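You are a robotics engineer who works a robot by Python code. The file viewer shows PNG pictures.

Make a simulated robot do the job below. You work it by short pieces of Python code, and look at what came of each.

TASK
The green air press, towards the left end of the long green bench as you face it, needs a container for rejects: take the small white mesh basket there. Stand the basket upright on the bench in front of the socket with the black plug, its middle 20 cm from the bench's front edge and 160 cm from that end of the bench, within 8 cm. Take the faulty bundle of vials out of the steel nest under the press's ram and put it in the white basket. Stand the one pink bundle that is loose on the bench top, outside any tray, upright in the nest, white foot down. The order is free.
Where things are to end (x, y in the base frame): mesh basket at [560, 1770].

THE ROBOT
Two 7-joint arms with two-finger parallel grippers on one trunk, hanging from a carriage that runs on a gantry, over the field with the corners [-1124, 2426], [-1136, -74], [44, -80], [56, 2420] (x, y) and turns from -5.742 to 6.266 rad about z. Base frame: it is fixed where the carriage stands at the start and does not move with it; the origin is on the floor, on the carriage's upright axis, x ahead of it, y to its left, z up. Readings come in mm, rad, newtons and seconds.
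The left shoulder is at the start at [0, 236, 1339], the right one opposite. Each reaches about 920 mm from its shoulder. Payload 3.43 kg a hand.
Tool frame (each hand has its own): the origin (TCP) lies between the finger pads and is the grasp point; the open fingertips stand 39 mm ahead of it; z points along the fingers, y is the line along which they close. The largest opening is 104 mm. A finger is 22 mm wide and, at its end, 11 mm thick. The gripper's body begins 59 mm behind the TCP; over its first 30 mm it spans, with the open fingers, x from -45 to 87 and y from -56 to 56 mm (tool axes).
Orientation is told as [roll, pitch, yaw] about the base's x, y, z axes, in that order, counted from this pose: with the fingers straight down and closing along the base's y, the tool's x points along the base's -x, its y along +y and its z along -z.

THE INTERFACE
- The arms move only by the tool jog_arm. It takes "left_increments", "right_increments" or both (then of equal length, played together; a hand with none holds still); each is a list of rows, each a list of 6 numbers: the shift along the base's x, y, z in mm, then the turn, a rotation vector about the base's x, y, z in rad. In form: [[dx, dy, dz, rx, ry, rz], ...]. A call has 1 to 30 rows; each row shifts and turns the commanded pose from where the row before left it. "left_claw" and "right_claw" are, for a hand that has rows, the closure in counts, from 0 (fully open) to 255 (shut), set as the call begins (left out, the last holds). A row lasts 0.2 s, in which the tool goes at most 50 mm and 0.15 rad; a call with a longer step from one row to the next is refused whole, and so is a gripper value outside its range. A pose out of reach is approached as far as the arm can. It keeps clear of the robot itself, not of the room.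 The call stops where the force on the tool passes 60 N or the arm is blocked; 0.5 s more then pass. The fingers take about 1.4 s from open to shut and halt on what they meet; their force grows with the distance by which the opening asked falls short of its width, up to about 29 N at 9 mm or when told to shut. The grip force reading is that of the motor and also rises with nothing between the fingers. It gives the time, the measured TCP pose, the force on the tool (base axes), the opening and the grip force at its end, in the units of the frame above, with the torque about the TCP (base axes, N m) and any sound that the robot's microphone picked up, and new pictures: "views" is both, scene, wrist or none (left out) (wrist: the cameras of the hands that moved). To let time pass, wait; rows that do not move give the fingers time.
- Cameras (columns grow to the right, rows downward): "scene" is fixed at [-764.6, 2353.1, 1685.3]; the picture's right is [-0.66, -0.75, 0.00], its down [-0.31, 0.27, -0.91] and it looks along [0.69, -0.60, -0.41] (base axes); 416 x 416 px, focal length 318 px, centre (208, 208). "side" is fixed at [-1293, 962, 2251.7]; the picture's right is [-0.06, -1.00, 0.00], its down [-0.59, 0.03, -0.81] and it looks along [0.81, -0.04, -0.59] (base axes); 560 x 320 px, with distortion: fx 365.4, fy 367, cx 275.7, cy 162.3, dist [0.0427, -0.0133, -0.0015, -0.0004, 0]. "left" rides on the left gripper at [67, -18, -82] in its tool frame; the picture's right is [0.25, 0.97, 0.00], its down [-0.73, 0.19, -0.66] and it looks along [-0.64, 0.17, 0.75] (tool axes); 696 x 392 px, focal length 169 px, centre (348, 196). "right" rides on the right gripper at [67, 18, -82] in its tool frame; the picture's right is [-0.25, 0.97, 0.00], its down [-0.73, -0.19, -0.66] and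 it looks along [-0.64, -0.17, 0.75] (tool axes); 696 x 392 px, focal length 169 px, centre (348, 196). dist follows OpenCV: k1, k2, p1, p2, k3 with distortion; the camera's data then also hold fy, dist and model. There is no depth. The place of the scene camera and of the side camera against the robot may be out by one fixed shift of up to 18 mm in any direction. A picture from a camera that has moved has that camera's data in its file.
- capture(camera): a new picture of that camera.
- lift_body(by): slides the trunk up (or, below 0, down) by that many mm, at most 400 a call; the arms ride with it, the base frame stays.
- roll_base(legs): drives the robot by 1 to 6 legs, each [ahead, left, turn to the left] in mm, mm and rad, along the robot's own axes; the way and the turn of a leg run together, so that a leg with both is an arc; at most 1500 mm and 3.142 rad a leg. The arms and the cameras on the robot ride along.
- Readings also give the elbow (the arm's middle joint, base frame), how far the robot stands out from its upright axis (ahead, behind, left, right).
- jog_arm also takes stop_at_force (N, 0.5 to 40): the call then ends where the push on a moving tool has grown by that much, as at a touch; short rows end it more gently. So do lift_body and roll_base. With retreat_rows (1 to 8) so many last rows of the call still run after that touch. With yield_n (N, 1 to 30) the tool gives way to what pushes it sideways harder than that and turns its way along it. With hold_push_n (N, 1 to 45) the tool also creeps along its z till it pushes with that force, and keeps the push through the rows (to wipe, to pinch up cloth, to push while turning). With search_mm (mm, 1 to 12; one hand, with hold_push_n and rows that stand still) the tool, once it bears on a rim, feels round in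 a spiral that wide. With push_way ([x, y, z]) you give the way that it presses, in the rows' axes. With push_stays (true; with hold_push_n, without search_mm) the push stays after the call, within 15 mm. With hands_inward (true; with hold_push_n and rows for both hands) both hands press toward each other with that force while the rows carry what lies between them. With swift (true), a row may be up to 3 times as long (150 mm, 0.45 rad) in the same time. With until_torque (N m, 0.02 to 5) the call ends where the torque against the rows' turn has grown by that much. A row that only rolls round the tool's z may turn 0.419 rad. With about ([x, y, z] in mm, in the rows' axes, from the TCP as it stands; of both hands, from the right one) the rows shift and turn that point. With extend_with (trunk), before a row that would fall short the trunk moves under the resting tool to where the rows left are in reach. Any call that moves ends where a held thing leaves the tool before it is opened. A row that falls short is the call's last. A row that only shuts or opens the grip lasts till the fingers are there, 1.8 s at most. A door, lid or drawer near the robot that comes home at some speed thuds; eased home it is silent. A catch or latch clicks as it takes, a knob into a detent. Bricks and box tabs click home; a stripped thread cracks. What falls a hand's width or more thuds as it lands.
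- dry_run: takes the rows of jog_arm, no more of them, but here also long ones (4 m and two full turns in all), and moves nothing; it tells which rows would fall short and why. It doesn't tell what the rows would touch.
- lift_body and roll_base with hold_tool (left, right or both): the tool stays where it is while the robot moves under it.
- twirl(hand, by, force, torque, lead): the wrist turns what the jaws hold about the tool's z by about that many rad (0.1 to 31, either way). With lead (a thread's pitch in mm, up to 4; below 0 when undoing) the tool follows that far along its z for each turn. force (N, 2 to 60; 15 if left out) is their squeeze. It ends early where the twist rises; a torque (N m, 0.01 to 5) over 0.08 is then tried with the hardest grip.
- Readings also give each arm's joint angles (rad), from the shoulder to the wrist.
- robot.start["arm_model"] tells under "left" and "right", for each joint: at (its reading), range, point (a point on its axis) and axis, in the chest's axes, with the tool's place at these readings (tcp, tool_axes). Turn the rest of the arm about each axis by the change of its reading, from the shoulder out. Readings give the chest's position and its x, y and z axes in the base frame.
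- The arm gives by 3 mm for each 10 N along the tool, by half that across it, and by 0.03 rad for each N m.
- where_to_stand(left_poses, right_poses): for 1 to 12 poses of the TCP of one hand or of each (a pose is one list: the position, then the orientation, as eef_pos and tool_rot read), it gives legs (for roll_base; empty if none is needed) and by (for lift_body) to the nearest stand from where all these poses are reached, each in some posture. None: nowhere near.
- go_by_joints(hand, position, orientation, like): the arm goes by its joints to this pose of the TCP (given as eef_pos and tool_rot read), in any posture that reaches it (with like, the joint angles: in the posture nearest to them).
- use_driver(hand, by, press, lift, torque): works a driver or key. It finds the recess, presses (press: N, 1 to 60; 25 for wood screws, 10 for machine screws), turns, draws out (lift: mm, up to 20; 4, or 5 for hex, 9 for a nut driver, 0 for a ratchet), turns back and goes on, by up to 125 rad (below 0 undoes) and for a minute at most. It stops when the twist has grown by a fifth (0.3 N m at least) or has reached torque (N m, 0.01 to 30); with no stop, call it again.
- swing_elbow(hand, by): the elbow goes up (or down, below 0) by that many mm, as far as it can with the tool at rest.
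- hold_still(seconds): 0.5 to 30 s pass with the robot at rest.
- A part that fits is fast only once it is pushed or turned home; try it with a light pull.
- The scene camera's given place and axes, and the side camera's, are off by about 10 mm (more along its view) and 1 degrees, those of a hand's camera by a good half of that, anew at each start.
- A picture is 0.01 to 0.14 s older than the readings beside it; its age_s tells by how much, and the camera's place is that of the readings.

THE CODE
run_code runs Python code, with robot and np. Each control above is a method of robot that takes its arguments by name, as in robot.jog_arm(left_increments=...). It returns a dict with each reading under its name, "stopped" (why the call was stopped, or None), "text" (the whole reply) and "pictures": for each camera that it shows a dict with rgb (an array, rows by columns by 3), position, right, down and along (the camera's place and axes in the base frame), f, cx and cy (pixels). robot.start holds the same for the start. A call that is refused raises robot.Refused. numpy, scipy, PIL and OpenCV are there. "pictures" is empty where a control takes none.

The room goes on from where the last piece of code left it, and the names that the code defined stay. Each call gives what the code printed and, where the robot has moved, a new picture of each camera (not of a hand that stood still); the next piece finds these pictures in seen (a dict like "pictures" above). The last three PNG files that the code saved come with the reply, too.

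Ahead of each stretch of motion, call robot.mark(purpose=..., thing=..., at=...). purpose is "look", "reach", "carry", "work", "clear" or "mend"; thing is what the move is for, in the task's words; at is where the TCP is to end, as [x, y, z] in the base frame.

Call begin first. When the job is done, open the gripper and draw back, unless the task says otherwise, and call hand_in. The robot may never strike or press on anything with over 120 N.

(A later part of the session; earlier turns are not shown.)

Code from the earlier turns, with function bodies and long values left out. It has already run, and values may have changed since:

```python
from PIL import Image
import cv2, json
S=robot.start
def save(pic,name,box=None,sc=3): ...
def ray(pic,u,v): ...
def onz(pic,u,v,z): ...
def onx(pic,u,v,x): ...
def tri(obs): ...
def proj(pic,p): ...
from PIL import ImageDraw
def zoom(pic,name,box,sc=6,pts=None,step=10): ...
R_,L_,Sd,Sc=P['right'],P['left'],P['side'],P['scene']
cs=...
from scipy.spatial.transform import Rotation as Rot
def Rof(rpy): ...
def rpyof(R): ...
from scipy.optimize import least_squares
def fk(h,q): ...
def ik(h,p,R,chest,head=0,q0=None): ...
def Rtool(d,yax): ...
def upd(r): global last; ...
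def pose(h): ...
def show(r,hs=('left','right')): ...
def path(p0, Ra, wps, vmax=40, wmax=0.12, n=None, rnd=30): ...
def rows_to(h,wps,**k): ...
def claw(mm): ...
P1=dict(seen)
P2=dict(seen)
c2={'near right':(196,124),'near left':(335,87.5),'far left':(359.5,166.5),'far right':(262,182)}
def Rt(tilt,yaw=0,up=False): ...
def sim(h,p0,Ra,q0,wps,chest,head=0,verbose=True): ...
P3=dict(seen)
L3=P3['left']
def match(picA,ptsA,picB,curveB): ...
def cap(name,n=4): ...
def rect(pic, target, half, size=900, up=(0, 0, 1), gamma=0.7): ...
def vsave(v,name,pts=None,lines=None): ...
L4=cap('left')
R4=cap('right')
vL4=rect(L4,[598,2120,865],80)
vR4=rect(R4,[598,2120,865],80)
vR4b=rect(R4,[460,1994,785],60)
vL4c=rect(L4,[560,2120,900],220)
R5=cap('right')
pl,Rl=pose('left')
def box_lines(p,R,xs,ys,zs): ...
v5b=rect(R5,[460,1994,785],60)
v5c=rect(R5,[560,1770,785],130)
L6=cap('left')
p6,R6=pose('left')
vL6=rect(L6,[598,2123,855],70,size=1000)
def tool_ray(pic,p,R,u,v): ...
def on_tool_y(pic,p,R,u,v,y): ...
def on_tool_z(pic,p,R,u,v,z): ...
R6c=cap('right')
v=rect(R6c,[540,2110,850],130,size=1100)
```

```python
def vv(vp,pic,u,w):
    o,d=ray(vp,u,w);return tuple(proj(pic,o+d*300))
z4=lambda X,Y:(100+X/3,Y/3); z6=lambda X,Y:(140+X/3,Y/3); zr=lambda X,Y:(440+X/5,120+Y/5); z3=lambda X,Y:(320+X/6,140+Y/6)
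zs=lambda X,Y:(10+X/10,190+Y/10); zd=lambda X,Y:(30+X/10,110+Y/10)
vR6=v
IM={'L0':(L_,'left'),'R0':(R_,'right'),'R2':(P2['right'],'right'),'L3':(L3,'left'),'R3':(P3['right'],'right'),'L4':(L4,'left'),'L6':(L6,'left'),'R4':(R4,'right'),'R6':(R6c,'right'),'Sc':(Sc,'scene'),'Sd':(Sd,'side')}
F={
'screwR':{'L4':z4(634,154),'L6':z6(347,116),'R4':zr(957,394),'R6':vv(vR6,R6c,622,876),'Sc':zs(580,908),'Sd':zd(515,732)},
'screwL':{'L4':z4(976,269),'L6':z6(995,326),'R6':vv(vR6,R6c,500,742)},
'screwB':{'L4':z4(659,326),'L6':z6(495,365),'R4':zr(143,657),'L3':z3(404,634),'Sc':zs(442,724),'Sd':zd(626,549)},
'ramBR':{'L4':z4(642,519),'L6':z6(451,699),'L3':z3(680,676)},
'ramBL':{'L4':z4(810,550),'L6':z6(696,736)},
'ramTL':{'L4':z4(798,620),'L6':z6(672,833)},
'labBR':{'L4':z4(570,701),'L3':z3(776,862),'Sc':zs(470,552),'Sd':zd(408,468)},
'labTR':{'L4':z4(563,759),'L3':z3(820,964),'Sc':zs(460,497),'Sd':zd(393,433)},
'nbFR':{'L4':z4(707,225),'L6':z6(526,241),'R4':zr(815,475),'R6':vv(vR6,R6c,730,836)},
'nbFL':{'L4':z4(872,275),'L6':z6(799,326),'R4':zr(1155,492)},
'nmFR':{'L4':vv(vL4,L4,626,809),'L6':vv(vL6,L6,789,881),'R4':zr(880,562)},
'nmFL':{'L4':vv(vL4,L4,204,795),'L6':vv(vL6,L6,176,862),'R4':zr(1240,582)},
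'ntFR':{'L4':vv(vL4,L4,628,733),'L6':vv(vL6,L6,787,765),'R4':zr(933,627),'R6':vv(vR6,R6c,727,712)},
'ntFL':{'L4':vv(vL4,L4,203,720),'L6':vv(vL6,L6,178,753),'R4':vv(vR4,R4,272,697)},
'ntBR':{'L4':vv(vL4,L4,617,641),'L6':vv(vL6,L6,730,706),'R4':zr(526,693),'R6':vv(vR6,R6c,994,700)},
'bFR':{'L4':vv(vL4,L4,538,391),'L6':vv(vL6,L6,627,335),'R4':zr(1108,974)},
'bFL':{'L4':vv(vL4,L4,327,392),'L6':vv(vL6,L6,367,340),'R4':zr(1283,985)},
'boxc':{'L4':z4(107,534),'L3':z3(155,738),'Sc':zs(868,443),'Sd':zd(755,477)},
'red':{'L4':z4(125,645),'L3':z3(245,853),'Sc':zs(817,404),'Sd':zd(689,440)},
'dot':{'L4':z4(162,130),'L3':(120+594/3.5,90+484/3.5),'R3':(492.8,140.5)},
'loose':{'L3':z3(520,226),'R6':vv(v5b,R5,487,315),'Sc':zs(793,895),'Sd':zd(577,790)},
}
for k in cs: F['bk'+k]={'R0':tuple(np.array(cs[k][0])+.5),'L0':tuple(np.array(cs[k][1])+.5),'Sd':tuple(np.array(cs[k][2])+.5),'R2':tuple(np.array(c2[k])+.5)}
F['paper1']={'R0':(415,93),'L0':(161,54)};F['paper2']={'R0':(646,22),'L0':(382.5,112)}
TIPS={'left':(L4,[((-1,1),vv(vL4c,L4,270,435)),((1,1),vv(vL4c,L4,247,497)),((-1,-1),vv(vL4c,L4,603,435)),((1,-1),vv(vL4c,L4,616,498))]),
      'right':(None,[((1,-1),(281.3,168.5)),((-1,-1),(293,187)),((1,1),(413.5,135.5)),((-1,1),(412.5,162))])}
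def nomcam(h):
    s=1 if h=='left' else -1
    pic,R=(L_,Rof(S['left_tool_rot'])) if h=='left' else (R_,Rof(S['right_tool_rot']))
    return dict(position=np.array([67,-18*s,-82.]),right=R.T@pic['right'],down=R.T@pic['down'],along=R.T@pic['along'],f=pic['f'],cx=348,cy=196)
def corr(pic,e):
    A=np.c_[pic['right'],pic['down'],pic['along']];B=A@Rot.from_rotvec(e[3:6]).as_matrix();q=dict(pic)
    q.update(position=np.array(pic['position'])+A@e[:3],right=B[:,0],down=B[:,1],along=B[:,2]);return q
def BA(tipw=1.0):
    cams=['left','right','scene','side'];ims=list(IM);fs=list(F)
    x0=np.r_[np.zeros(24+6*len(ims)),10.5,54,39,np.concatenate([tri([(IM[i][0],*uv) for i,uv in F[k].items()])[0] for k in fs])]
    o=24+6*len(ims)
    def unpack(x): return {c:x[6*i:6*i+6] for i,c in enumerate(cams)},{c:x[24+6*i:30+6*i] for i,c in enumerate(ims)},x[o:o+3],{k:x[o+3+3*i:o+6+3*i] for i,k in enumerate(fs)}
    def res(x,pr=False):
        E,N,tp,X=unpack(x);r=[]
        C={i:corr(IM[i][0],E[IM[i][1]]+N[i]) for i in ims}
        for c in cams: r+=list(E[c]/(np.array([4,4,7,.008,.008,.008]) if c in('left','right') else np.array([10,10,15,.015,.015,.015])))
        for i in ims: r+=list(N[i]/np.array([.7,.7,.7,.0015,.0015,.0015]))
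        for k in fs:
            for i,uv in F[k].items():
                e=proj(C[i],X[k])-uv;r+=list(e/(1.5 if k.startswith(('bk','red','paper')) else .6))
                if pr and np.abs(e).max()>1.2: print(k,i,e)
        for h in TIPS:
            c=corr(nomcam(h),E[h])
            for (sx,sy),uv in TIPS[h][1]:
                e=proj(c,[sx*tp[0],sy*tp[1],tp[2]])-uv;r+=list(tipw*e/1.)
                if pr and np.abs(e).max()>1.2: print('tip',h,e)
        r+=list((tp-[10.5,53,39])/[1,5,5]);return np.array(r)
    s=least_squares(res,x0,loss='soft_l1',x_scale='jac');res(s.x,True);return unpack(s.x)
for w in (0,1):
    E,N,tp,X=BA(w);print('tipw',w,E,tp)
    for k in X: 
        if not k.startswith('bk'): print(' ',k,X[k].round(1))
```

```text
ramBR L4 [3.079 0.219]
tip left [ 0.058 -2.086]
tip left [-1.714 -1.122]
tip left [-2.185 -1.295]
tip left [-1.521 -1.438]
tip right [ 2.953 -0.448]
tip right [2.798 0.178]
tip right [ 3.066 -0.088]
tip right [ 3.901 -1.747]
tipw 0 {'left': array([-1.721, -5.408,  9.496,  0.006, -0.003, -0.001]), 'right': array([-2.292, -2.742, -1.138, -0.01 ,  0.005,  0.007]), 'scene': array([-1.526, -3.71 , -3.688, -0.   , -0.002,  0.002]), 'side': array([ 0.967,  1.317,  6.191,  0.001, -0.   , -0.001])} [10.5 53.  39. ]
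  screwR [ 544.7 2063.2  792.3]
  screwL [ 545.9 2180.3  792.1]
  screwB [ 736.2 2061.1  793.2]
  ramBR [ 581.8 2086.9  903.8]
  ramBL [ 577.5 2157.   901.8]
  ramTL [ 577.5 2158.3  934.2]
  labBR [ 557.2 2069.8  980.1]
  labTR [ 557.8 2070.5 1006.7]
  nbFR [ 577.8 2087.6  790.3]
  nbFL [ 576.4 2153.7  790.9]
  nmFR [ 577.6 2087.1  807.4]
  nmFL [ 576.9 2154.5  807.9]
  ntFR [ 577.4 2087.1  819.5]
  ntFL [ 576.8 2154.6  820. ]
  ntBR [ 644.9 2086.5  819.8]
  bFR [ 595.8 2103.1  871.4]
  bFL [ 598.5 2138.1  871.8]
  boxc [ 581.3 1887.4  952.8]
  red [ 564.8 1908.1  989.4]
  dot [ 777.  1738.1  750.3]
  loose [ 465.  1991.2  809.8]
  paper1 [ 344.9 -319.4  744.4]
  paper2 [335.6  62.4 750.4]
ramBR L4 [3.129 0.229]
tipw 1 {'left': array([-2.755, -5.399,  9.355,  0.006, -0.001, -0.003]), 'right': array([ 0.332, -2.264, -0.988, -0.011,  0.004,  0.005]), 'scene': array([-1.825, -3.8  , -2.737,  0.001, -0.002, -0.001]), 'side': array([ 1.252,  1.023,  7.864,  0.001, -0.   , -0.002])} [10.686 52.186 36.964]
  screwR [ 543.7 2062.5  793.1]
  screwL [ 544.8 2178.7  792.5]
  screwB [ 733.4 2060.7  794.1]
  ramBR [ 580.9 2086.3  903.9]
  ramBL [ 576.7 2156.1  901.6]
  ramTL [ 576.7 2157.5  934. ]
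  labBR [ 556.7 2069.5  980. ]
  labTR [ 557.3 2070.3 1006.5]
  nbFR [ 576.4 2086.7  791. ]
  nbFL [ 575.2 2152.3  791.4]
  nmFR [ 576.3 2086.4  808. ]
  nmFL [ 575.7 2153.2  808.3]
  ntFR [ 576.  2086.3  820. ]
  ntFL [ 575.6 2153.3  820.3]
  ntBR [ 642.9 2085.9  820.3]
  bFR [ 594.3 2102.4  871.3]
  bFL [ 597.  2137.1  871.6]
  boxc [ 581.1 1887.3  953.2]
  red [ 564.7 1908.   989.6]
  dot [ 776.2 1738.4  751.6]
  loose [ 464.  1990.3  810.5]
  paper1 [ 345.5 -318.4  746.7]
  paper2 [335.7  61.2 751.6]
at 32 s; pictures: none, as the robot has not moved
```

```python
def C(pic,h): return corr(pic,E[h])
def capc(h,n=4): return C(cap(h,n),h)
def tool_x(h,uv,x):
    o,d=ray(corr(nomcam(h),E[h]),*uv);return (o+d*(x-o[0])/d[0]).round(1)
print('64',[tool_x('left',vv(vL6,L6,*a),x) for a,x in [((145,440),-10.7),((98,605),10.7),((718,435),-10.7),((738,608),10.7)]])
print('pad rear 64',tool_x('left',z6(902,793),14),tool_x('left',z6(828,852),-14))
print('35.7',tool_x('right',(317,167),10.7),tool_x('right',(369,154),10.7))
print('2.8',tool_x('right',(347,165),10.7))
c=C(L3,'left')
tp4=[onz(c,*z3(*a),812) for a in [(497,164),(586,208),(541,280),(463,263)]];print(np.round(tp4,1),np.mean(tp4,0))
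c=C(R5,'right')
print('basket',[onz(c,*vv(v5c,R5,*a),812).round() for a in [(142,378),(378,263),(575,574)]])
c=C(R4,'right')
print('loose side bottom',[onz(c,*vv(vR4b,R4,*a),758).round(1) for a in [(425,692),(615,683)]])
print('loose foot',[onz(c,*vv(vR4b,R4,*a),751).round(1) for a in [(440,756),(560,748)]])
```

```text
64 [array([-10.7,  32.4,  29.8]), array([10.7, 32.3, 29.2]), array([-10.7, -31.5,  29.9]), array([ 10.7, -32.3,  29.1])]
pad rear 64 [ 14.   29.  -39.7] [-14.   35.9 -35.3]
35.7 [ 10.7 -19.4  25.1] [10.7 19.3 26. ]
2.8 [10.7  3.3 18.2]
[[ 442.5 1970.   812. ]
 [ 451.2 2007.5  812. ]
 [ 483.5 2007.2  812. ]
 [ 483.2 1976.3  812. ]] [ 465.13  1990.243  812.   ]
basket [array([ 485., 1817.,  812.]), array([ 583., 1854.,  812.]), array([ 531., 1674.,  812.])]
loose side bottom [array([ 453.6, 1978. ,  758. ]), array([ 478.8, 1977.2,  758. ])]
loose foot [array([ 455. , 1973.4,  751. ]), array([ 471. , 1973.3,  751. ])]
at 32 s; pictures: none, as the robot has not moved
```

```python
c=C(R6c,'right')
for nm,a,y in [('cam fb',(103,680),-38),('cam low',(20,722),-38),('cam ft',(75,595),-38),('fing top base',(405,408),-52),('fing bot base',(360,497),-52),('fing top step',(622,520),-48),('fing bot step',(585,600),-48),('tip top',(725,575),-42),('tip bot',(695,650),-42),('body bot',(325,545),-56)]:
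    print(nm,on_tool_y(c,p6,R6,*vv(vR6,R6c,*a),y).round(1))
RF=Rt(22,0.0)
robot.mark(purpose='reach',thing='faulty bundle of vials',at=[600,2120,848])
r=upd(robot.jog_arm(left_increments=rows_to('left',[([600,2120,848],RF)],vmax=16)));show(r,['left'])
L7=capc('left');p7,R7=pose('left')
vL7=rect(L7,[598,2120,855],70,size=1000);vsave(vL7,'a.png',pts=[X[k] for k in ('ntFR','ntFL','bFR','bFL','ramBR','ramBL')])
```

```text
cam fb [ 71.8 -38.  -88.9]
cam low [  87.7  -38.  -101.2]
cam ft [  57.1  -38.  -102.9]
fing top base [-12.3 -52.  -59.5]
fing bot base [  9.4 -52.  -59.5]
fing top step [-11.3 -48.   -1.6]
fing bot step [  8.6 -48.   -0.7]
tip top [-10.1 -42.   29.2]
tip bot [  8.5 -42.   31.2]
body bot [ 21.8 -56.  -62.7]
stopped None clock 33.5 base [34.3, 1851.8, -0.013] chest [32.9, 1849.9, 1337.2]
left [600.7, 2118.1, 849.7] [0.004, -1.188, -0.006] F [-0.5, -0.7, 0.2] M [-0.03, 0.0, -0.01] open 64.0 0.1 q [0.103, -0.243, 0.246, 1.422, 0.412, -0.291, -0.29] elb [35.7, 2083.9, 1020.9]
at 33 s; pictures: scene, left, side, a.png
```

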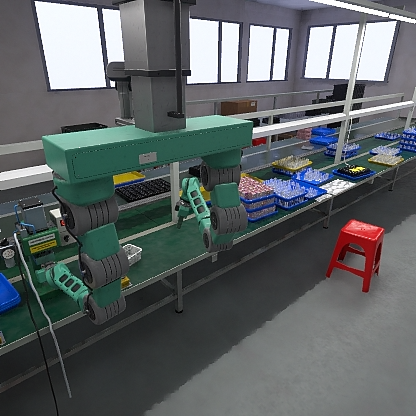

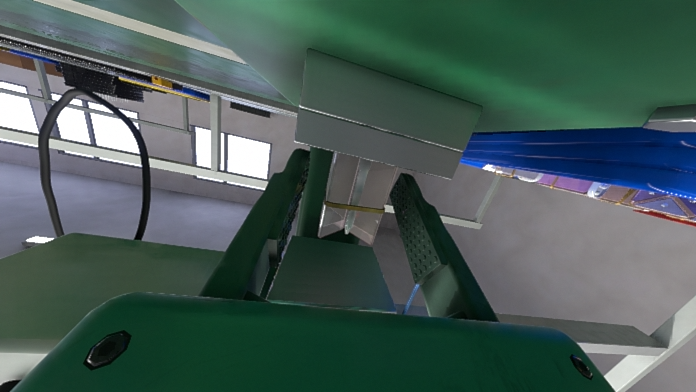

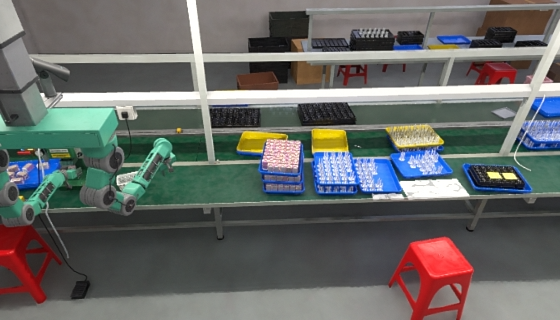

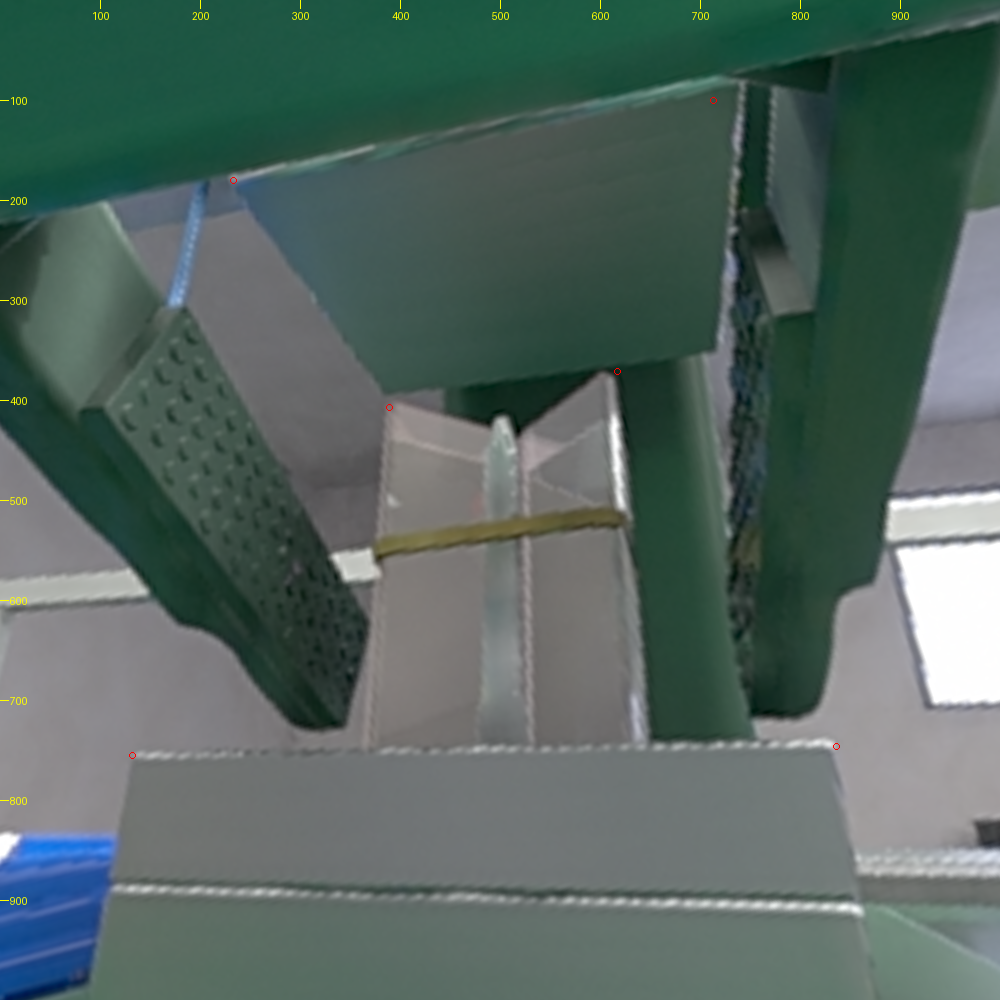

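```python
r=upd(robot.jog_arm(left_increments=[[0]*6],left_claw=claw(28)));show(r,['left'])
L8=capc('left');p8,R8=pose('left')
if r['left_grip_force']>6 and r['left_opening']>29:
    robot.mark(purpose='carry',thing='faulty bundle of vials',at=[560,1770,795])
    r=upd(robot.jog_arm(left_increments=[[0,0,5,0,0,0]]*4,stop_at_force=8));show(r,['left'])
L9=capc('left');p9,R9=pose('left')
vL8=rect(L8,[598,2120,855],70,size=1000);vsave(vL8,'a.png',pts=[X[k] for k in ('ntFR','ntFL','bFR','bFL','ramBR','ramBL')])
vL9=rect(L9,[598,2120,855],70,size=1000);vsave(vL9,'b.png',pts=[X[k] for k in ('ntFR','ntFL','ramBR','ramBL')])
```

```text
stopped None clock 34.6 base [34.3, 1851.8, -0.013] chest [32.8, 1849.9, 1337.2]
left [600.6, 2118.1, 849.7] [0.003, -1.191, -0.006] F [0.6, 0.6, -0.6] M [-0.01, -0.02, -0.01] open 35.6 19.2 q [0.103, -0.243, 0.246, 1.422, 0.412, -0.291, -0.29] elb [35.7, 2083.9, 1020.9]
stopped None clock 35.9 base [34.3, 1851.8, -0.013] chest [32.8, 1849.9, 1337.2]
left [601.0, 2117.7, 868.3] [0.005, -1.189, -0.008] F [-0.9, 0.2, -0.1] M [0.0, 0.01, 0.0] open 35.6 19.4 q [0.105, -0.272, 0.283, 1.468, 0.374, -0.349, -0.222] elb [31.5, 2088.0, 1020.5]
at 36 s; pictures: scene, left, side, a.png, b.png
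```

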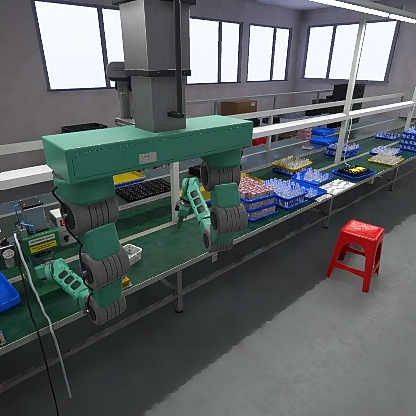

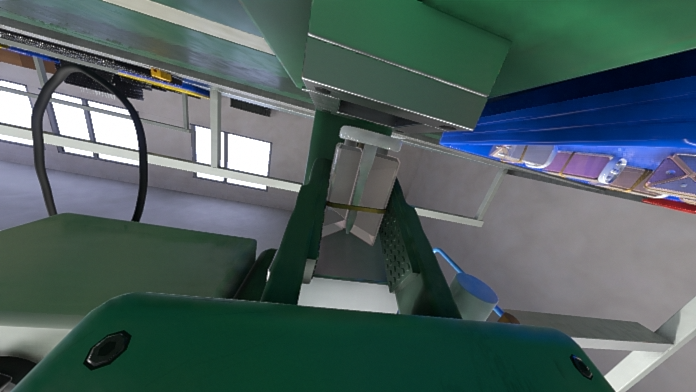

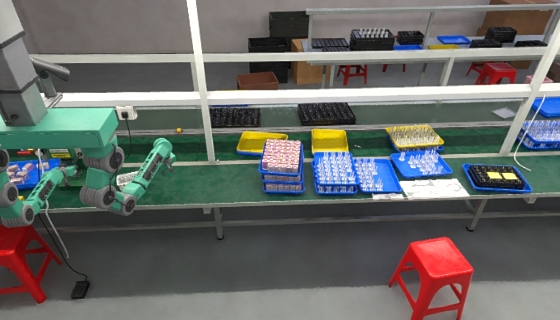

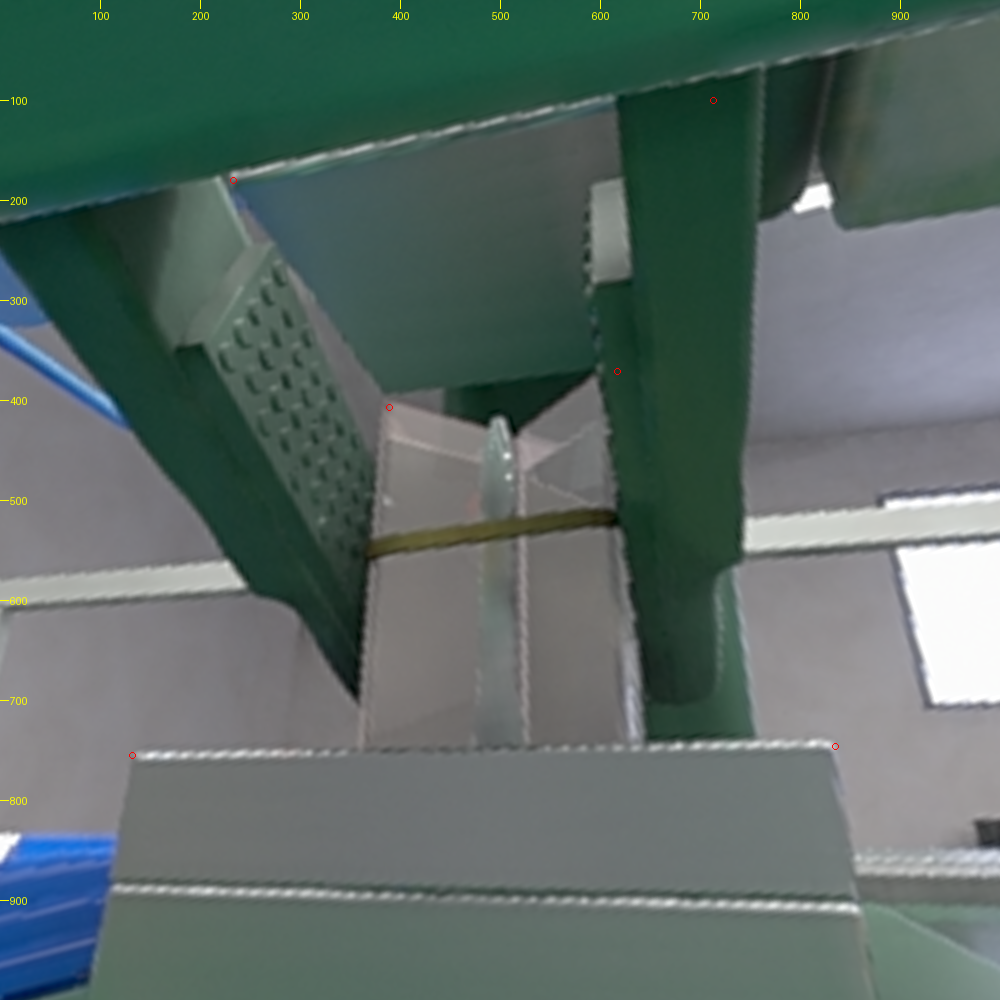

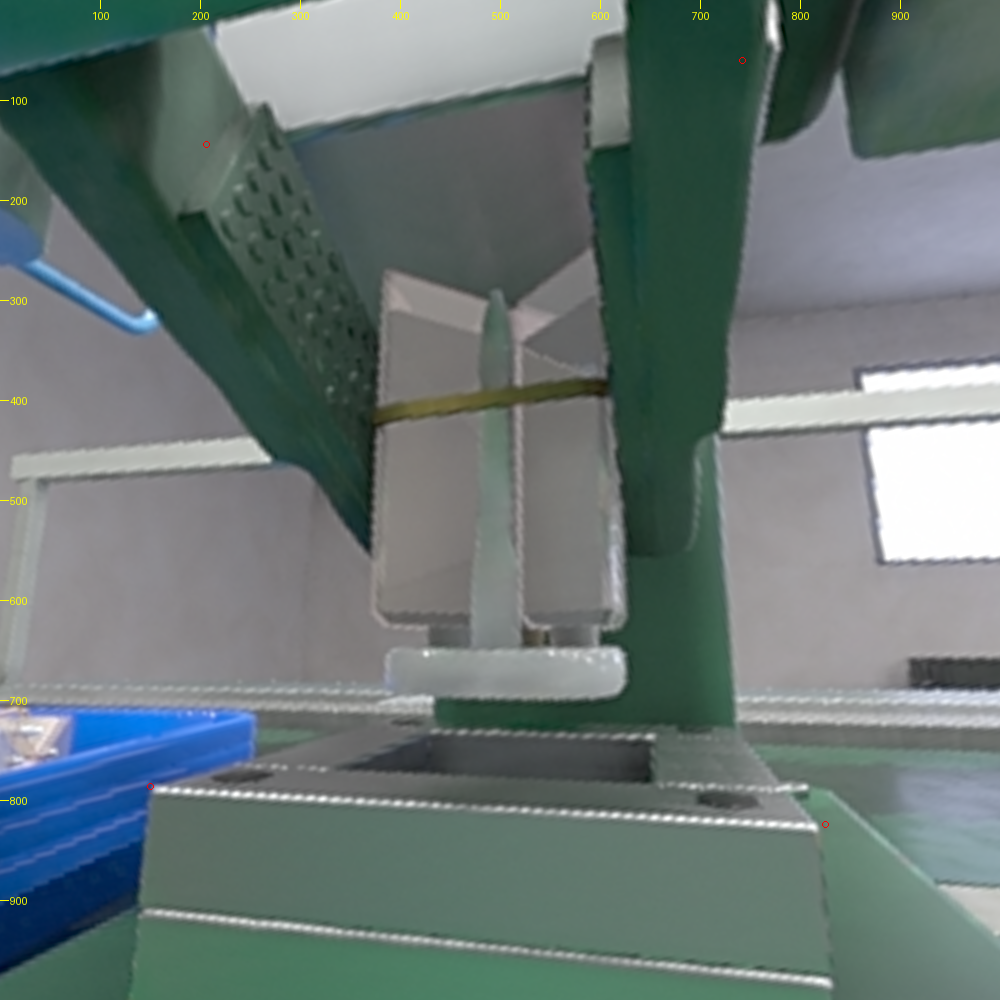

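```python
RB=Rt(84,-0.7)
wps=[([505,2118,871],R9),([485,1960,900],Rt(50,-0.25)),([545,1785,890],RB),([555,1770,868],RB)]
rows=rows_to('left',wps,vmax=34,wmax=0.11,rnd=22)
t=robot.dry_run(left_increments=rows+[[2,-2,-37,0,0,0]]*2)['text'];print(len(rows),t)
if t.startswith('every'):
    r=upd(robot.jog_arm(left_increments=rows));show(r,['left'])
```

```text
18 every row is in reach
stopped None clock 39.9 base [34.3, 1851.8, -0.013] chest [32.7, 1849.9, 1337.2]
left [554.2, 1769.8, 869.7] [-0.002, -0.103, -0.699] F [0.2, -0.7, 0.4] M [-0.01, 0.02, -0.01] open 35.6 19.4 q [-0.527, 0.4, 0.443, 0.754, 0.581, -1.805, 0.408] elb [213.2, 1977.7, 1108.1]
at 40 s; pictures: scene, left, side
```

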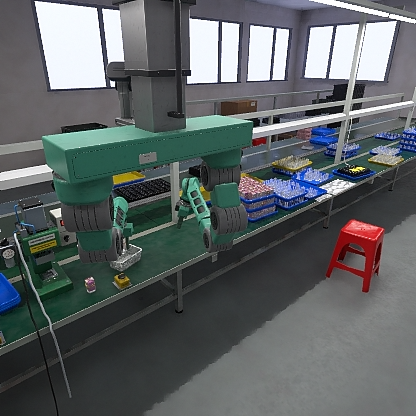

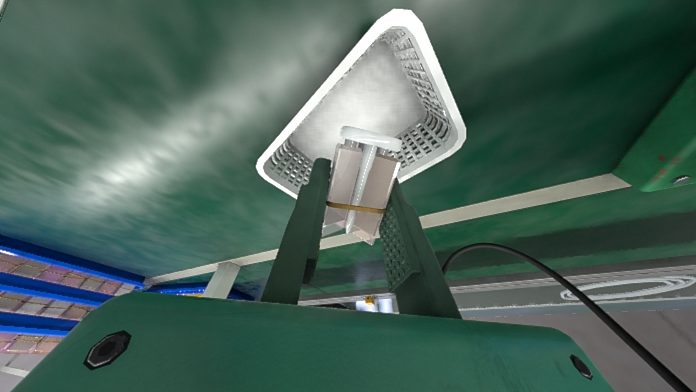

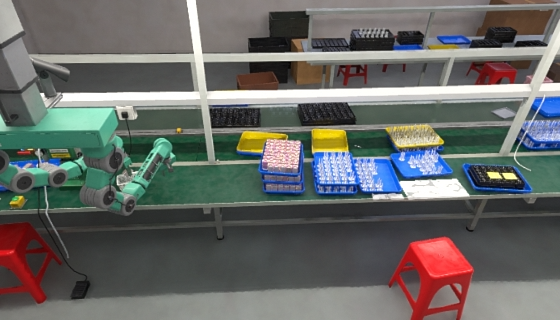

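```python
L10=C(seen['left'],'left');c=C(R5,'right')
print(tri([(L10,254,167),(c,*vv(v5c,R5,575,574))]),tri([(L10,470,141),(c,*vv(v5c,R5,378,263))]))
nr,fl,nl=[onz(L10,*a,812) for a in [(253,167),(470,141),(405,-2)]]
cb=(nr+fl)/2;print(nr,fl,nl,cb)
if np.linalg.norm(cb[:2]-[558,1766])<8:
    r=upd(robot.jog_arm(left_increments=rows_to('left',[([cb[0],cb[1],803],RB)],vmax=22)));show(r,['left'])
    if r['stopped'] is None:
        r=upd(robot.jog_arm(left_increments=[[0,0,-3,0,0,0]]*4,stop_at_force=2.5));show(r,['left'])
```

```text
(array([ 533.8, 1678.5,  808.1]), [0.2, 0.2]) (array([ 583.1, 1854.6,  811.7]), [0.0, 0.0])
[ 531.778 1681.605  812.   ] [ 582.808 1854.462  812.   ] [ 490.777 1825.008  812.   ] [ 557.293 1768.033  812.   ]
stopped None clock 41.6 base [34.3, 1851.8, -0.013] chest [32.7, 1849.9, 1337.1]
left [557.3, 1769.4, 801.4] [0.0, -0.112, -0.698] F [0.0, -0.3, -0.4] M [0.0, 0.01, 0.02] open 35.6 19.1 q [-0.525, 0.517, 0.278, 0.62, 0.475, -1.555, 0.297] elb [223.9, 1970.6, 1111.1]
stopped stopped in row 4 (left hand): the force on the tool changed by as much as was asked; the commanded pose now lies on the row's line, as far along as the tool got clock 42.8 base [34.3, 1851.8, -0.013] chest [32.8, 1849.8, 1337.1]
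left [557.4, 1769.1, 796.3] [0.0, -0.11, -0.698] F [-0.5, -0.9, 0.9] M [0.01, 0.01, -0.01] open 35.6 19.2 q [-0.525, 0.531, 0.262, 0.604, 0.466, -1.532, 0.286] elb [228.4, 1973.1, 1111.9]
at 43 s; pictures: scene, left, side
```

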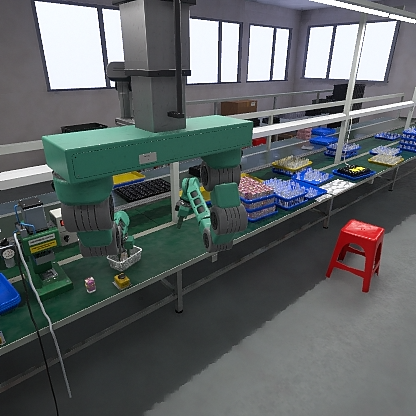

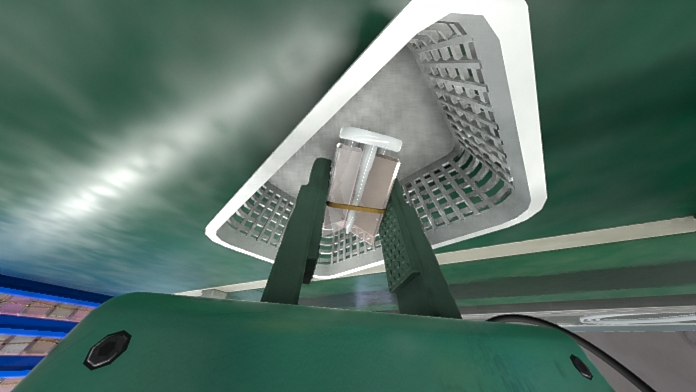

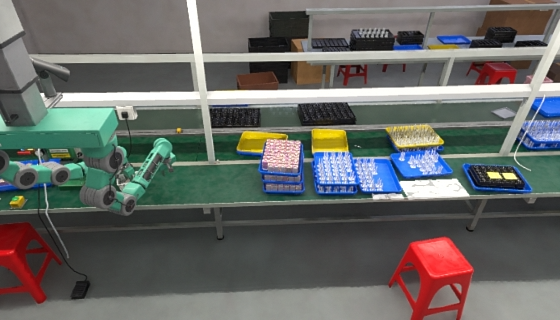

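```python
c=C(L3,'left');print('edge',[onz(c,120+a/3.5,90+b/3.5,750).round() for a,b in [(900,68),(1050,110),(1200,153)]])
RP=Rt(27,-0.04);pre=np.array([400,1993,822.])
p,R=pose('left')
wps=[(p+[-3,3,85],R),([425,1930,895],Rt(45,-0.25)),([392,1990,855],RP),(pre,RP)]
rows=rows_to('left',wps,vmax=34,wmax=0.11,rnd=22)
t=robot.dry_run(left_increments=rows)['text'];print(len(rows),t)
rws,PP,RR=path(p,R,wps,vmax=34,wmax=0.11,rnd=22)
for a,b in zip(PP,RR): 
    M=b.as_matrix();print(a.round(),'cam',(a+M@[87,-18,-85]).round(),'tip',(a+M@[11,0,30]).round())
```

```text
edge [array([ 367., 1896.,  750.]), array([ 367., 1987.,  750.]), array([ 368., 2088.,  750.])]
17 every row is in reach
[ 557. 1769.  796.] cam [ 472. 1817.  871.] tip [ 552. 1774.  765.]
[ 557. 1769.  807.] cam [ 472. 1817.  882.] tip [ 551. 1774.  776.]
[ 556. 1770.  829.] cam [ 471. 1818.  904.] tip [ 550. 1775.  798.]
[ 555. 1771.  861.] cam [ 470. 1819.  936.] tip [ 549. 1776.  830.]
[ 547. 1781.  880.] cam [ 459. 1828.  952.] tip [ 542. 1785.  849.]
[ 531. 1800.  884.] cam [ 436. 1845.  946.] tip [ 529. 1803.  852.]
[ 515. 1821.  886.] cam [ 412. 1862.  939.] tip [ 514. 1822.  854.]
[ 498. 1841.  887.] cam [ 389. 1879.  930.] tip [ 500. 1841.  855.]
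[ 481. 1862.  889.] cam [ 367. 1894.  922.] tip [ 486. 1861.  857.]
[ 464. 1882.  891.] cam [ 347. 1910.  913.] tip [ 471. 1880.  860.]
[ 447. 1903.  893.] cam [ 327. 1924.  905.] tip [ 457. 1900.  862.]
[ 431. 1923.  894.] cam [ 309. 1938.  896.] tip [ 443. 1920.  864.]
[ 419. 1941.  888.] cam [ 297. 1949.  879.] tip [ 434. 1938.  859.]
[ 410. 1958.  877.] cam [ 288. 1958.  857.] tip [ 427. 1955.  850.]
[ 401. 1974.  865.] cam [ 281. 1968.  836.] tip [ 420. 1973.  840.]
[ 395. 1988.  850.] cam [ 279. 1975.  811.] tip [ 417. 1987.  827.]
[ 397. 1992.  832.] cam [ 282. 1979.  794.] tip [ 419. 1991.  809.]
[ 400. 1993.  822.] cam [ 284. 1980.  783.] tip [ 422. 1992.  799.]
at 43 s; pictures: scene, side
```

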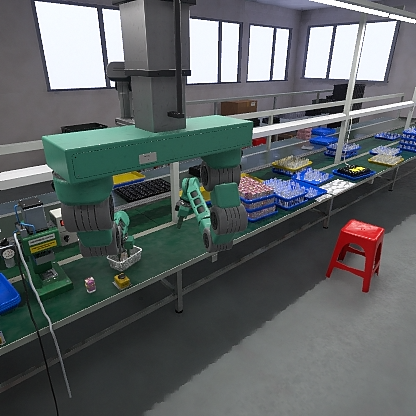

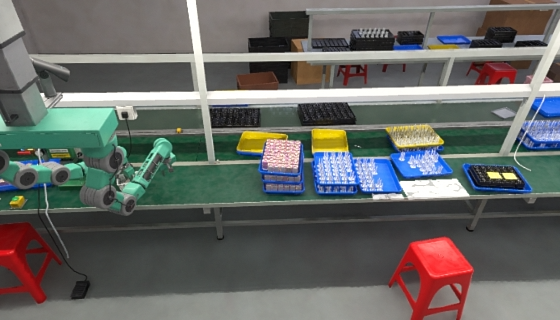

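```python
robot.mark(purpose='clear',thing='faulty bundle of vials',at=(p+[-3,3,80]).tolist())
r=upd(robot.jog_arm(left_increments=[[0]*6],left_claw=claw(47)));show(r,['left'])
r=upd(robot.jog_arm(left_increments=rows_to('left',[(p+[-3,3,80],R)],vmax=30),views='wrist'));show(r,['left'])
L11=C(r['pictures']['left'],'left');save(L11,'a.png',sc=1.5)
robot.mark(purpose='reach',thing='loose pink bundle',at=[454,1991,792])
r=upd(robot.jog_arm(left_increments=rows_to('left',wps[1:],vmax=34,wmax=0.11,rnd=22),left_claw=claw(66)));show(r,['left'])
L12=capc('left');p12,R12=pose('left')
vL12=rect(L12,[452,1991,785],60,size=1000);vsave(vL12,'b.png',pts=[X['loose']])
```

```text
stopped None clock 43.6 base [34.3, 1851.8, -0.013] chest [32.8, 1849.9, 1337.2]
left [557.4, 1769.2, 796.2] [0.0, -0.11, -0.698] F [-0.5, -0.7, -0.8] M [0.01, 0.01, 0.0] open 46.6 0.2 q [-0.525, 0.532, 0.26, 0.602, 0.466, -1.532, 0.286] elb [226.6, 1974.2, 1111.6]
stopped None clock 45.1 base [34.3, 1851.8, -0.013] chest [32.7, 1849.9, 1337.1]
left [553.7, 1771.6, 875.7] [0.0, -0.11, -0.698] F [-0.3, 0.4, 0.2] M [-0.02, 0.04, -0.03] open 46.6 0.1 q [-0.524, 0.372, 0.483, 0.761, 0.592, -1.824, 0.415] elb [214.4, 1978.8, 1106.5]
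stopped None clock 48.5 base [34.3, 1851.8, -0.013] chest [32.7, 1849.9, 1337.2]
left [401.2, 1994.2, 822.8] [-0.004, -1.096, -0.039] F [-0.8, 0.1, 0.3] M [0.02, 0.02, 0.02] open 65.3 0.1 q [-0.435, -0.752, 0.239, 1.803, -0.904, -0.492, 1.307] elb [-104.6, 2155.7, 1061.8]
at 48 s; pictures: scene, left, side, a.png, b.png
```

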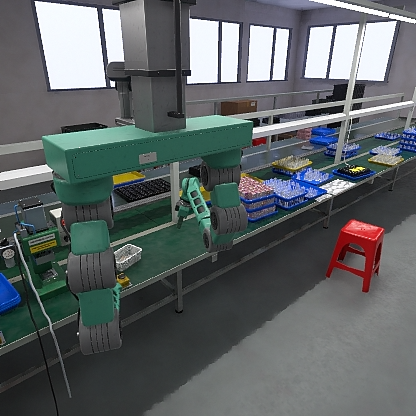

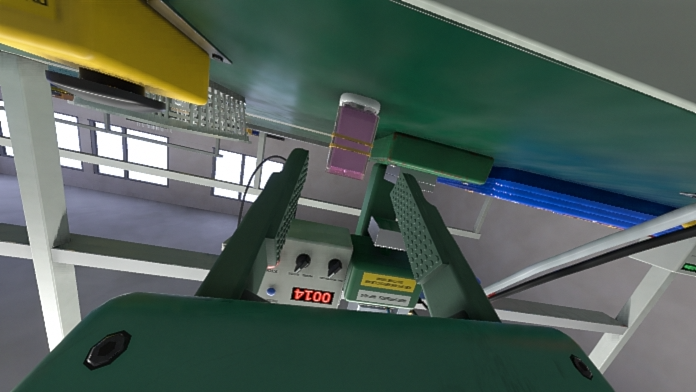

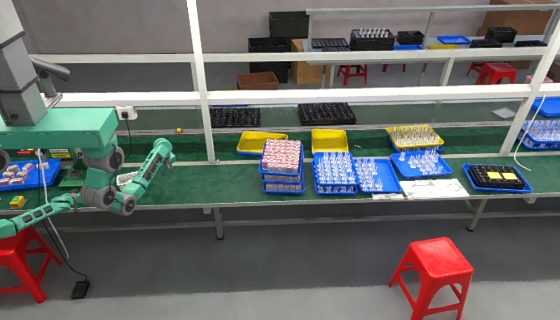

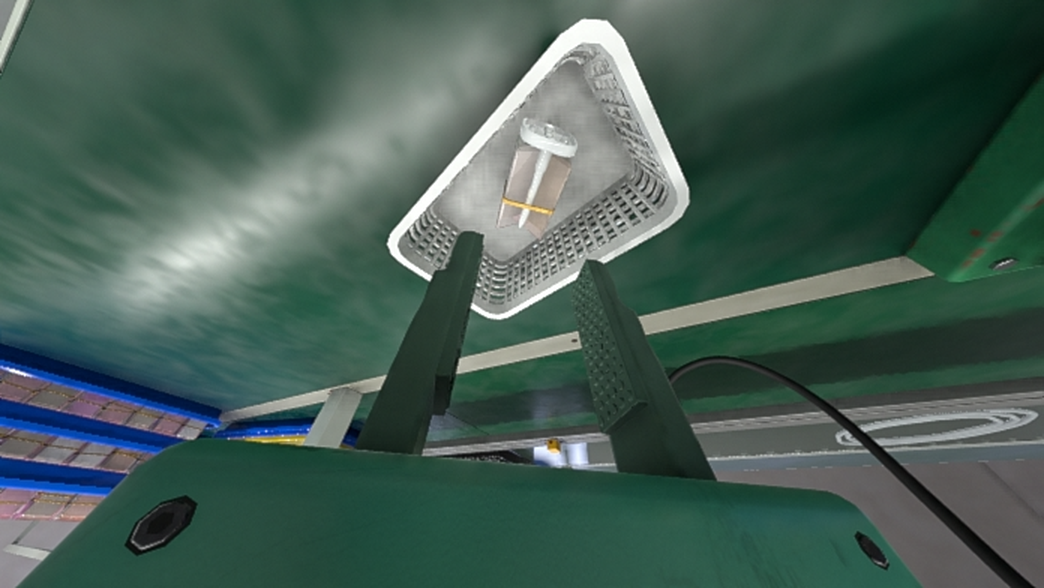

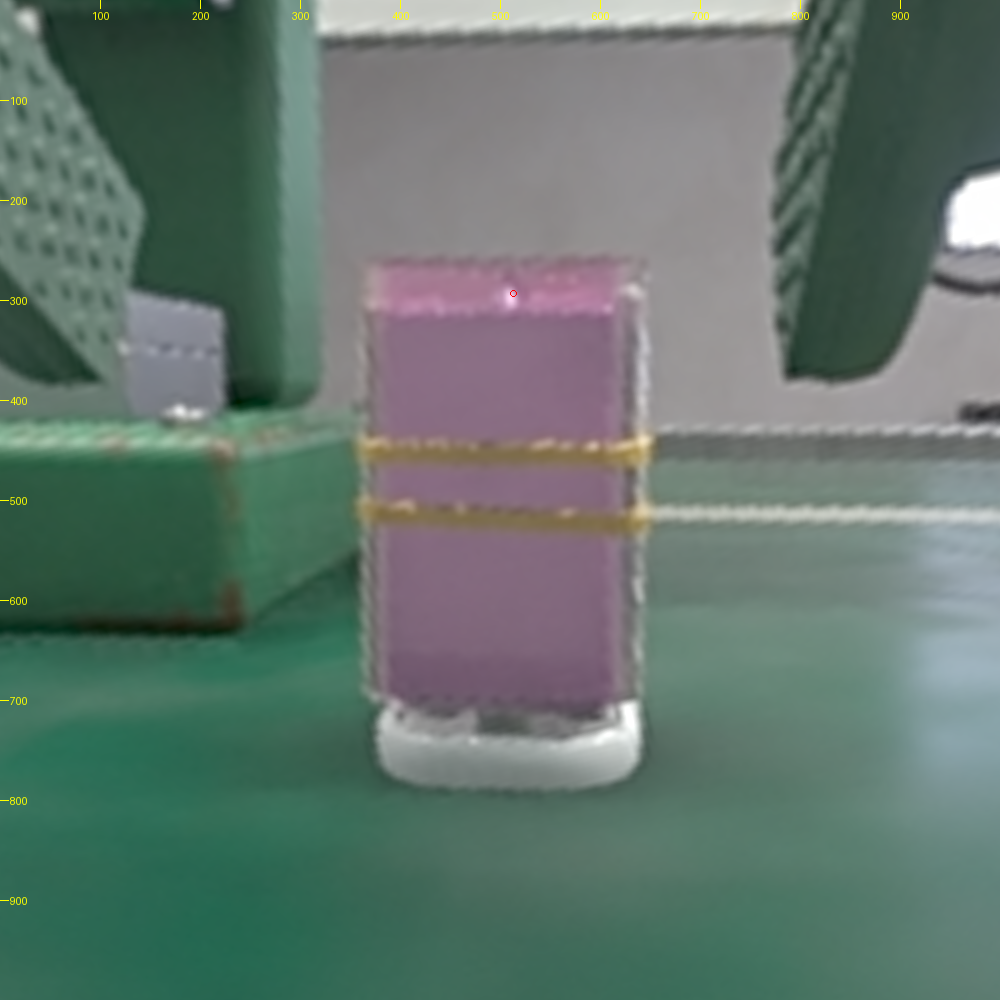

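```python
cR5=C(R5,'right');cL3=C(L3,'left');cR4=C(R4,'right');cL4=C(L4,'left')
print('pin',tri([(vL12,510,295),(cR5,*vv(v5b,R5,487,305)),(cL3,*z3(520,226))]))
print('front face',[onx(vL12,u,w,447).round(1) for u,w in [(380,260),(620,258),(380,705),(620,705)]],[onx(vL12,u,w,450).round(1) for u,w in [(362,400),(645,400),(510,790)]])
print('pocket',[onz(vL9,u,w,820.2).round(1) for u,w in [(330,769),(652,784),(436,733),(655,738),(152,790),(815,828)]])
# top view of loose bundle
def ortho(pic,cx,cy,z,half,size=800):
    u,w=np.meshgrid(np.arange(size),np.arange(size));Xw=cx-(w-size/2)*2*half/size;Yw=cy-(u-size/2)*2*half/size
    d=np.dstack([Xw,Yw,np.full_like(Xw,z)])-pic['position'];zz=d@pic['along']
    im=cv2.remap(pic['rgb'].astype(np.float32),(pic['cx']+pic['f']*(d@pic['right'])/zz-.5).astype(np.float32),(pic['cy']+pic['f']*(d@pic['down'])/zz-.5).astype(np.float32),cv2.INTER_CUBIC)
    im=Image.fromarray((255*(np.clip(im,0,255)/255)**.7).astype(np.uint8));dr=ImageDraw.Draw(im)
    for a in range(-int(half)//10*10,int(half)+1,10):
        for b in range(-int(half)//10*10,int(half)+1,10):
            x,y=size/2+a*size/2/half,size/2+b*size/2/half;dr.ellipse([x-2,y-2,x+2,y+2],fill='red' if a==b==0 else 'cyan')
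    return im
ortho(cL3,465,1990,812,35).save('a.png');ortho(cR4,465,1990,758,35).save('b.png')
R12c=capc('right');v12=rect(R12c,[390,1980,830],130,size=1100);vsave(v12,'c.png',pts=[p12+R12@[0,-42,30],X['loose']],lines=box_lines(p12,R12,(-45,87),(-56,56),(-59,-89)))
print('head bottom',[onx(cL4,*vv(vL4c,L4,u,w),560).round() for u,w in [(325,314),(575,308)]])
```

```text
pin (array([ 463.3, 1990.3,  811.1]), [1.0, 1.3, 1.2])
front face [array([ 447. , 2004.4,  813. ]), array([ 447., 1977.,  813.]), array([ 447. , 2004.9,  760.9]), array([ 447. , 1976.5,  761.5])] [array([ 450. , 2007.3,  797. ]), array([ 450. , 1973.9,  797. ]), array([ 450. , 1989.6,  750. ])]
pocket [array([ 590. , 2139.8,  820.2]), array([ 589.5, 2100.9,  820.2]), array([ 625.6, 2137.6,  820.2]), array([ 627.4, 2100.4,  820.2]), array([ 574.8, 2152.5,  820.2]), array([ 574.1, 2087.6,  820.2])]
head bottom [array([ 560., 2178.,  963.]), array([ 560., 2058.,  961.])]
at 48 s; pictures: a.png, b.png, c.png
```

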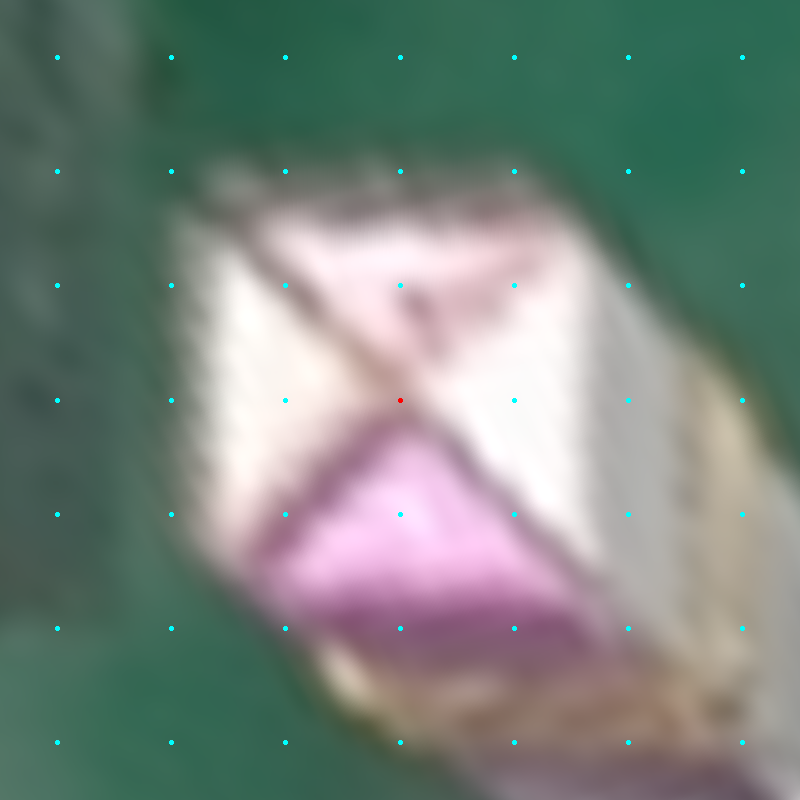

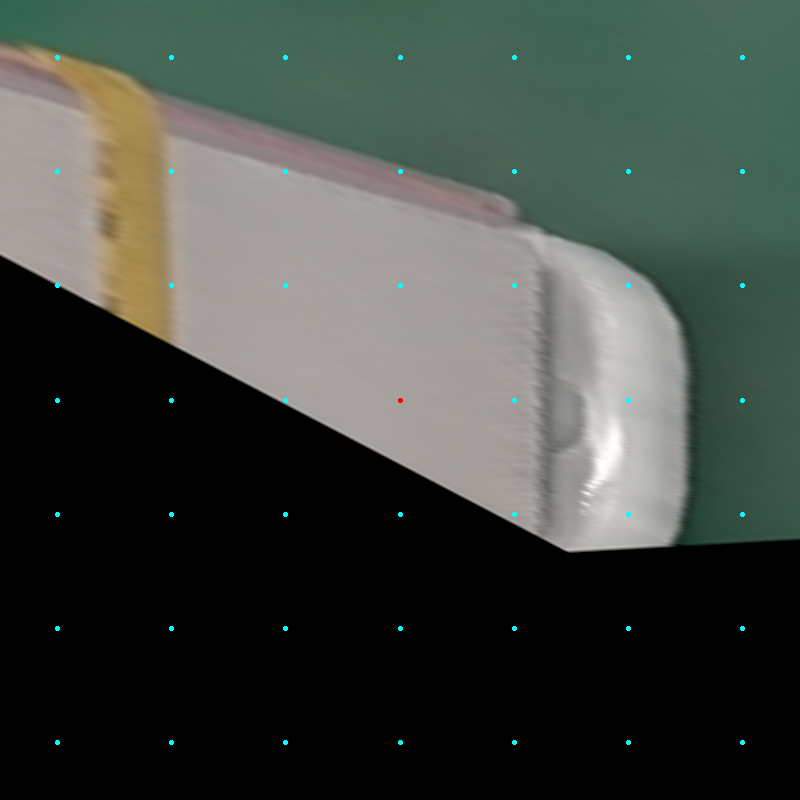

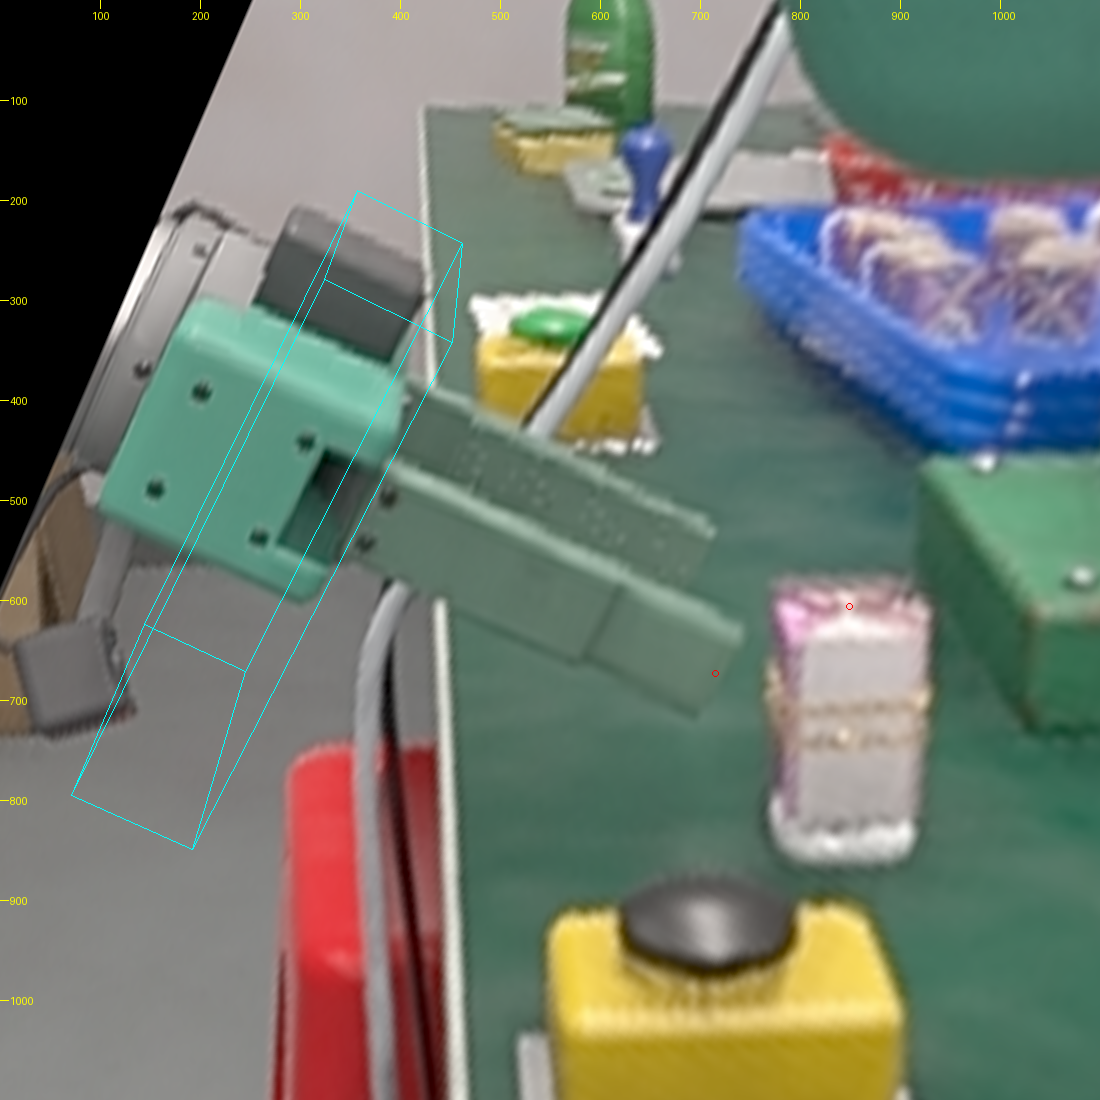

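```python
RP=Rt(26,0.005)
def tcp_cam(pic,R): # TCP estimate from the (corrected) left camera's pose
    return pic['position']-R@corr(nomcam('left'),E['left'])['position']
print(p12,tcp_cam(L12,R12),p7,tcp_cam(L7,R7),p9,tcp_cam(L9,R9))
pe=(p12+tcp_cam(L12,R12)+pre)/3
r=upd(robot.jog_arm(left_increments=path(pe,R12,[([455,1990.4,791],RP)],vmax=16)[0]));show(r,['left'])
L13=capc('left');p13,R13=pose('left')
vL13=rect(L13,[452,1991,785],50,size=1000);vsave(vL13,'a.png',pts=[[464,1990.4,811]])
if r['stopped'] is None and np.linalg.norm(r['left_wrist_force'])<3:
    r=upd(robot.jog_arm(left_increments=[[0]*6],left_claw=claw(28)));show(r,['left'])
L14=capc('left');p14,R14=pose('left');R14c=capc('right')
vL14=rect(L14,[452,1991,785],50,size=1000);vsave(vL14,'b.png',pts=[[464,1990.4,811]])
v14=rect(R14c,[460,1990,790],50,size=1000);vsave(v14,'c.png',pts=[[464,1990.4,811]])
print(tcp_cam(L14,R14))
```

```text
[ 401.2 1994.2  822.8] [ 401.647 1995.368  822.077] [ 600.7 2118.1  849.7] [ 599.34  2119.644  848.276] [ 601.  2117.7  868.3] [ 600.131 2120.053  868.273]
stopped None clock 50.0 base [34.3, 1851.8, -0.013] chest [32.9, 1849.8, 1337.2]
left [455.8, 1988.9, 792.2] [0.009, -1.122, 0.002] F [-0.2, -0.3, -0.2] M [0.0, 0.01, 0.03] open 65.3 0.1 q [-0.393, -0.534, 0.192, 1.609, -1.016, -0.48, 1.412] elb [-59.4, 2126.5, 1032.6]
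stopped None clock 51.7 base [34.3, 1851.8, -0.013] chest [32.8, 1849.9, 1337.2]
left [455.7, 1988.9, 792.1] [0.009, -1.122, 0.0] F [0.6, 0.5, 0.1] M [0.04, -0.01, 0.0] open 35.3 17.8 q [-0.393, -0.534, 0.192, 1.609, -1.016, -0.48, 1.412] elb [-57.0, 2128.0, 1031.9]
[ 454.801 1992.655  792.848]
at 52 s; pictures: scene, left, side, a.png, b.png, c.png
```

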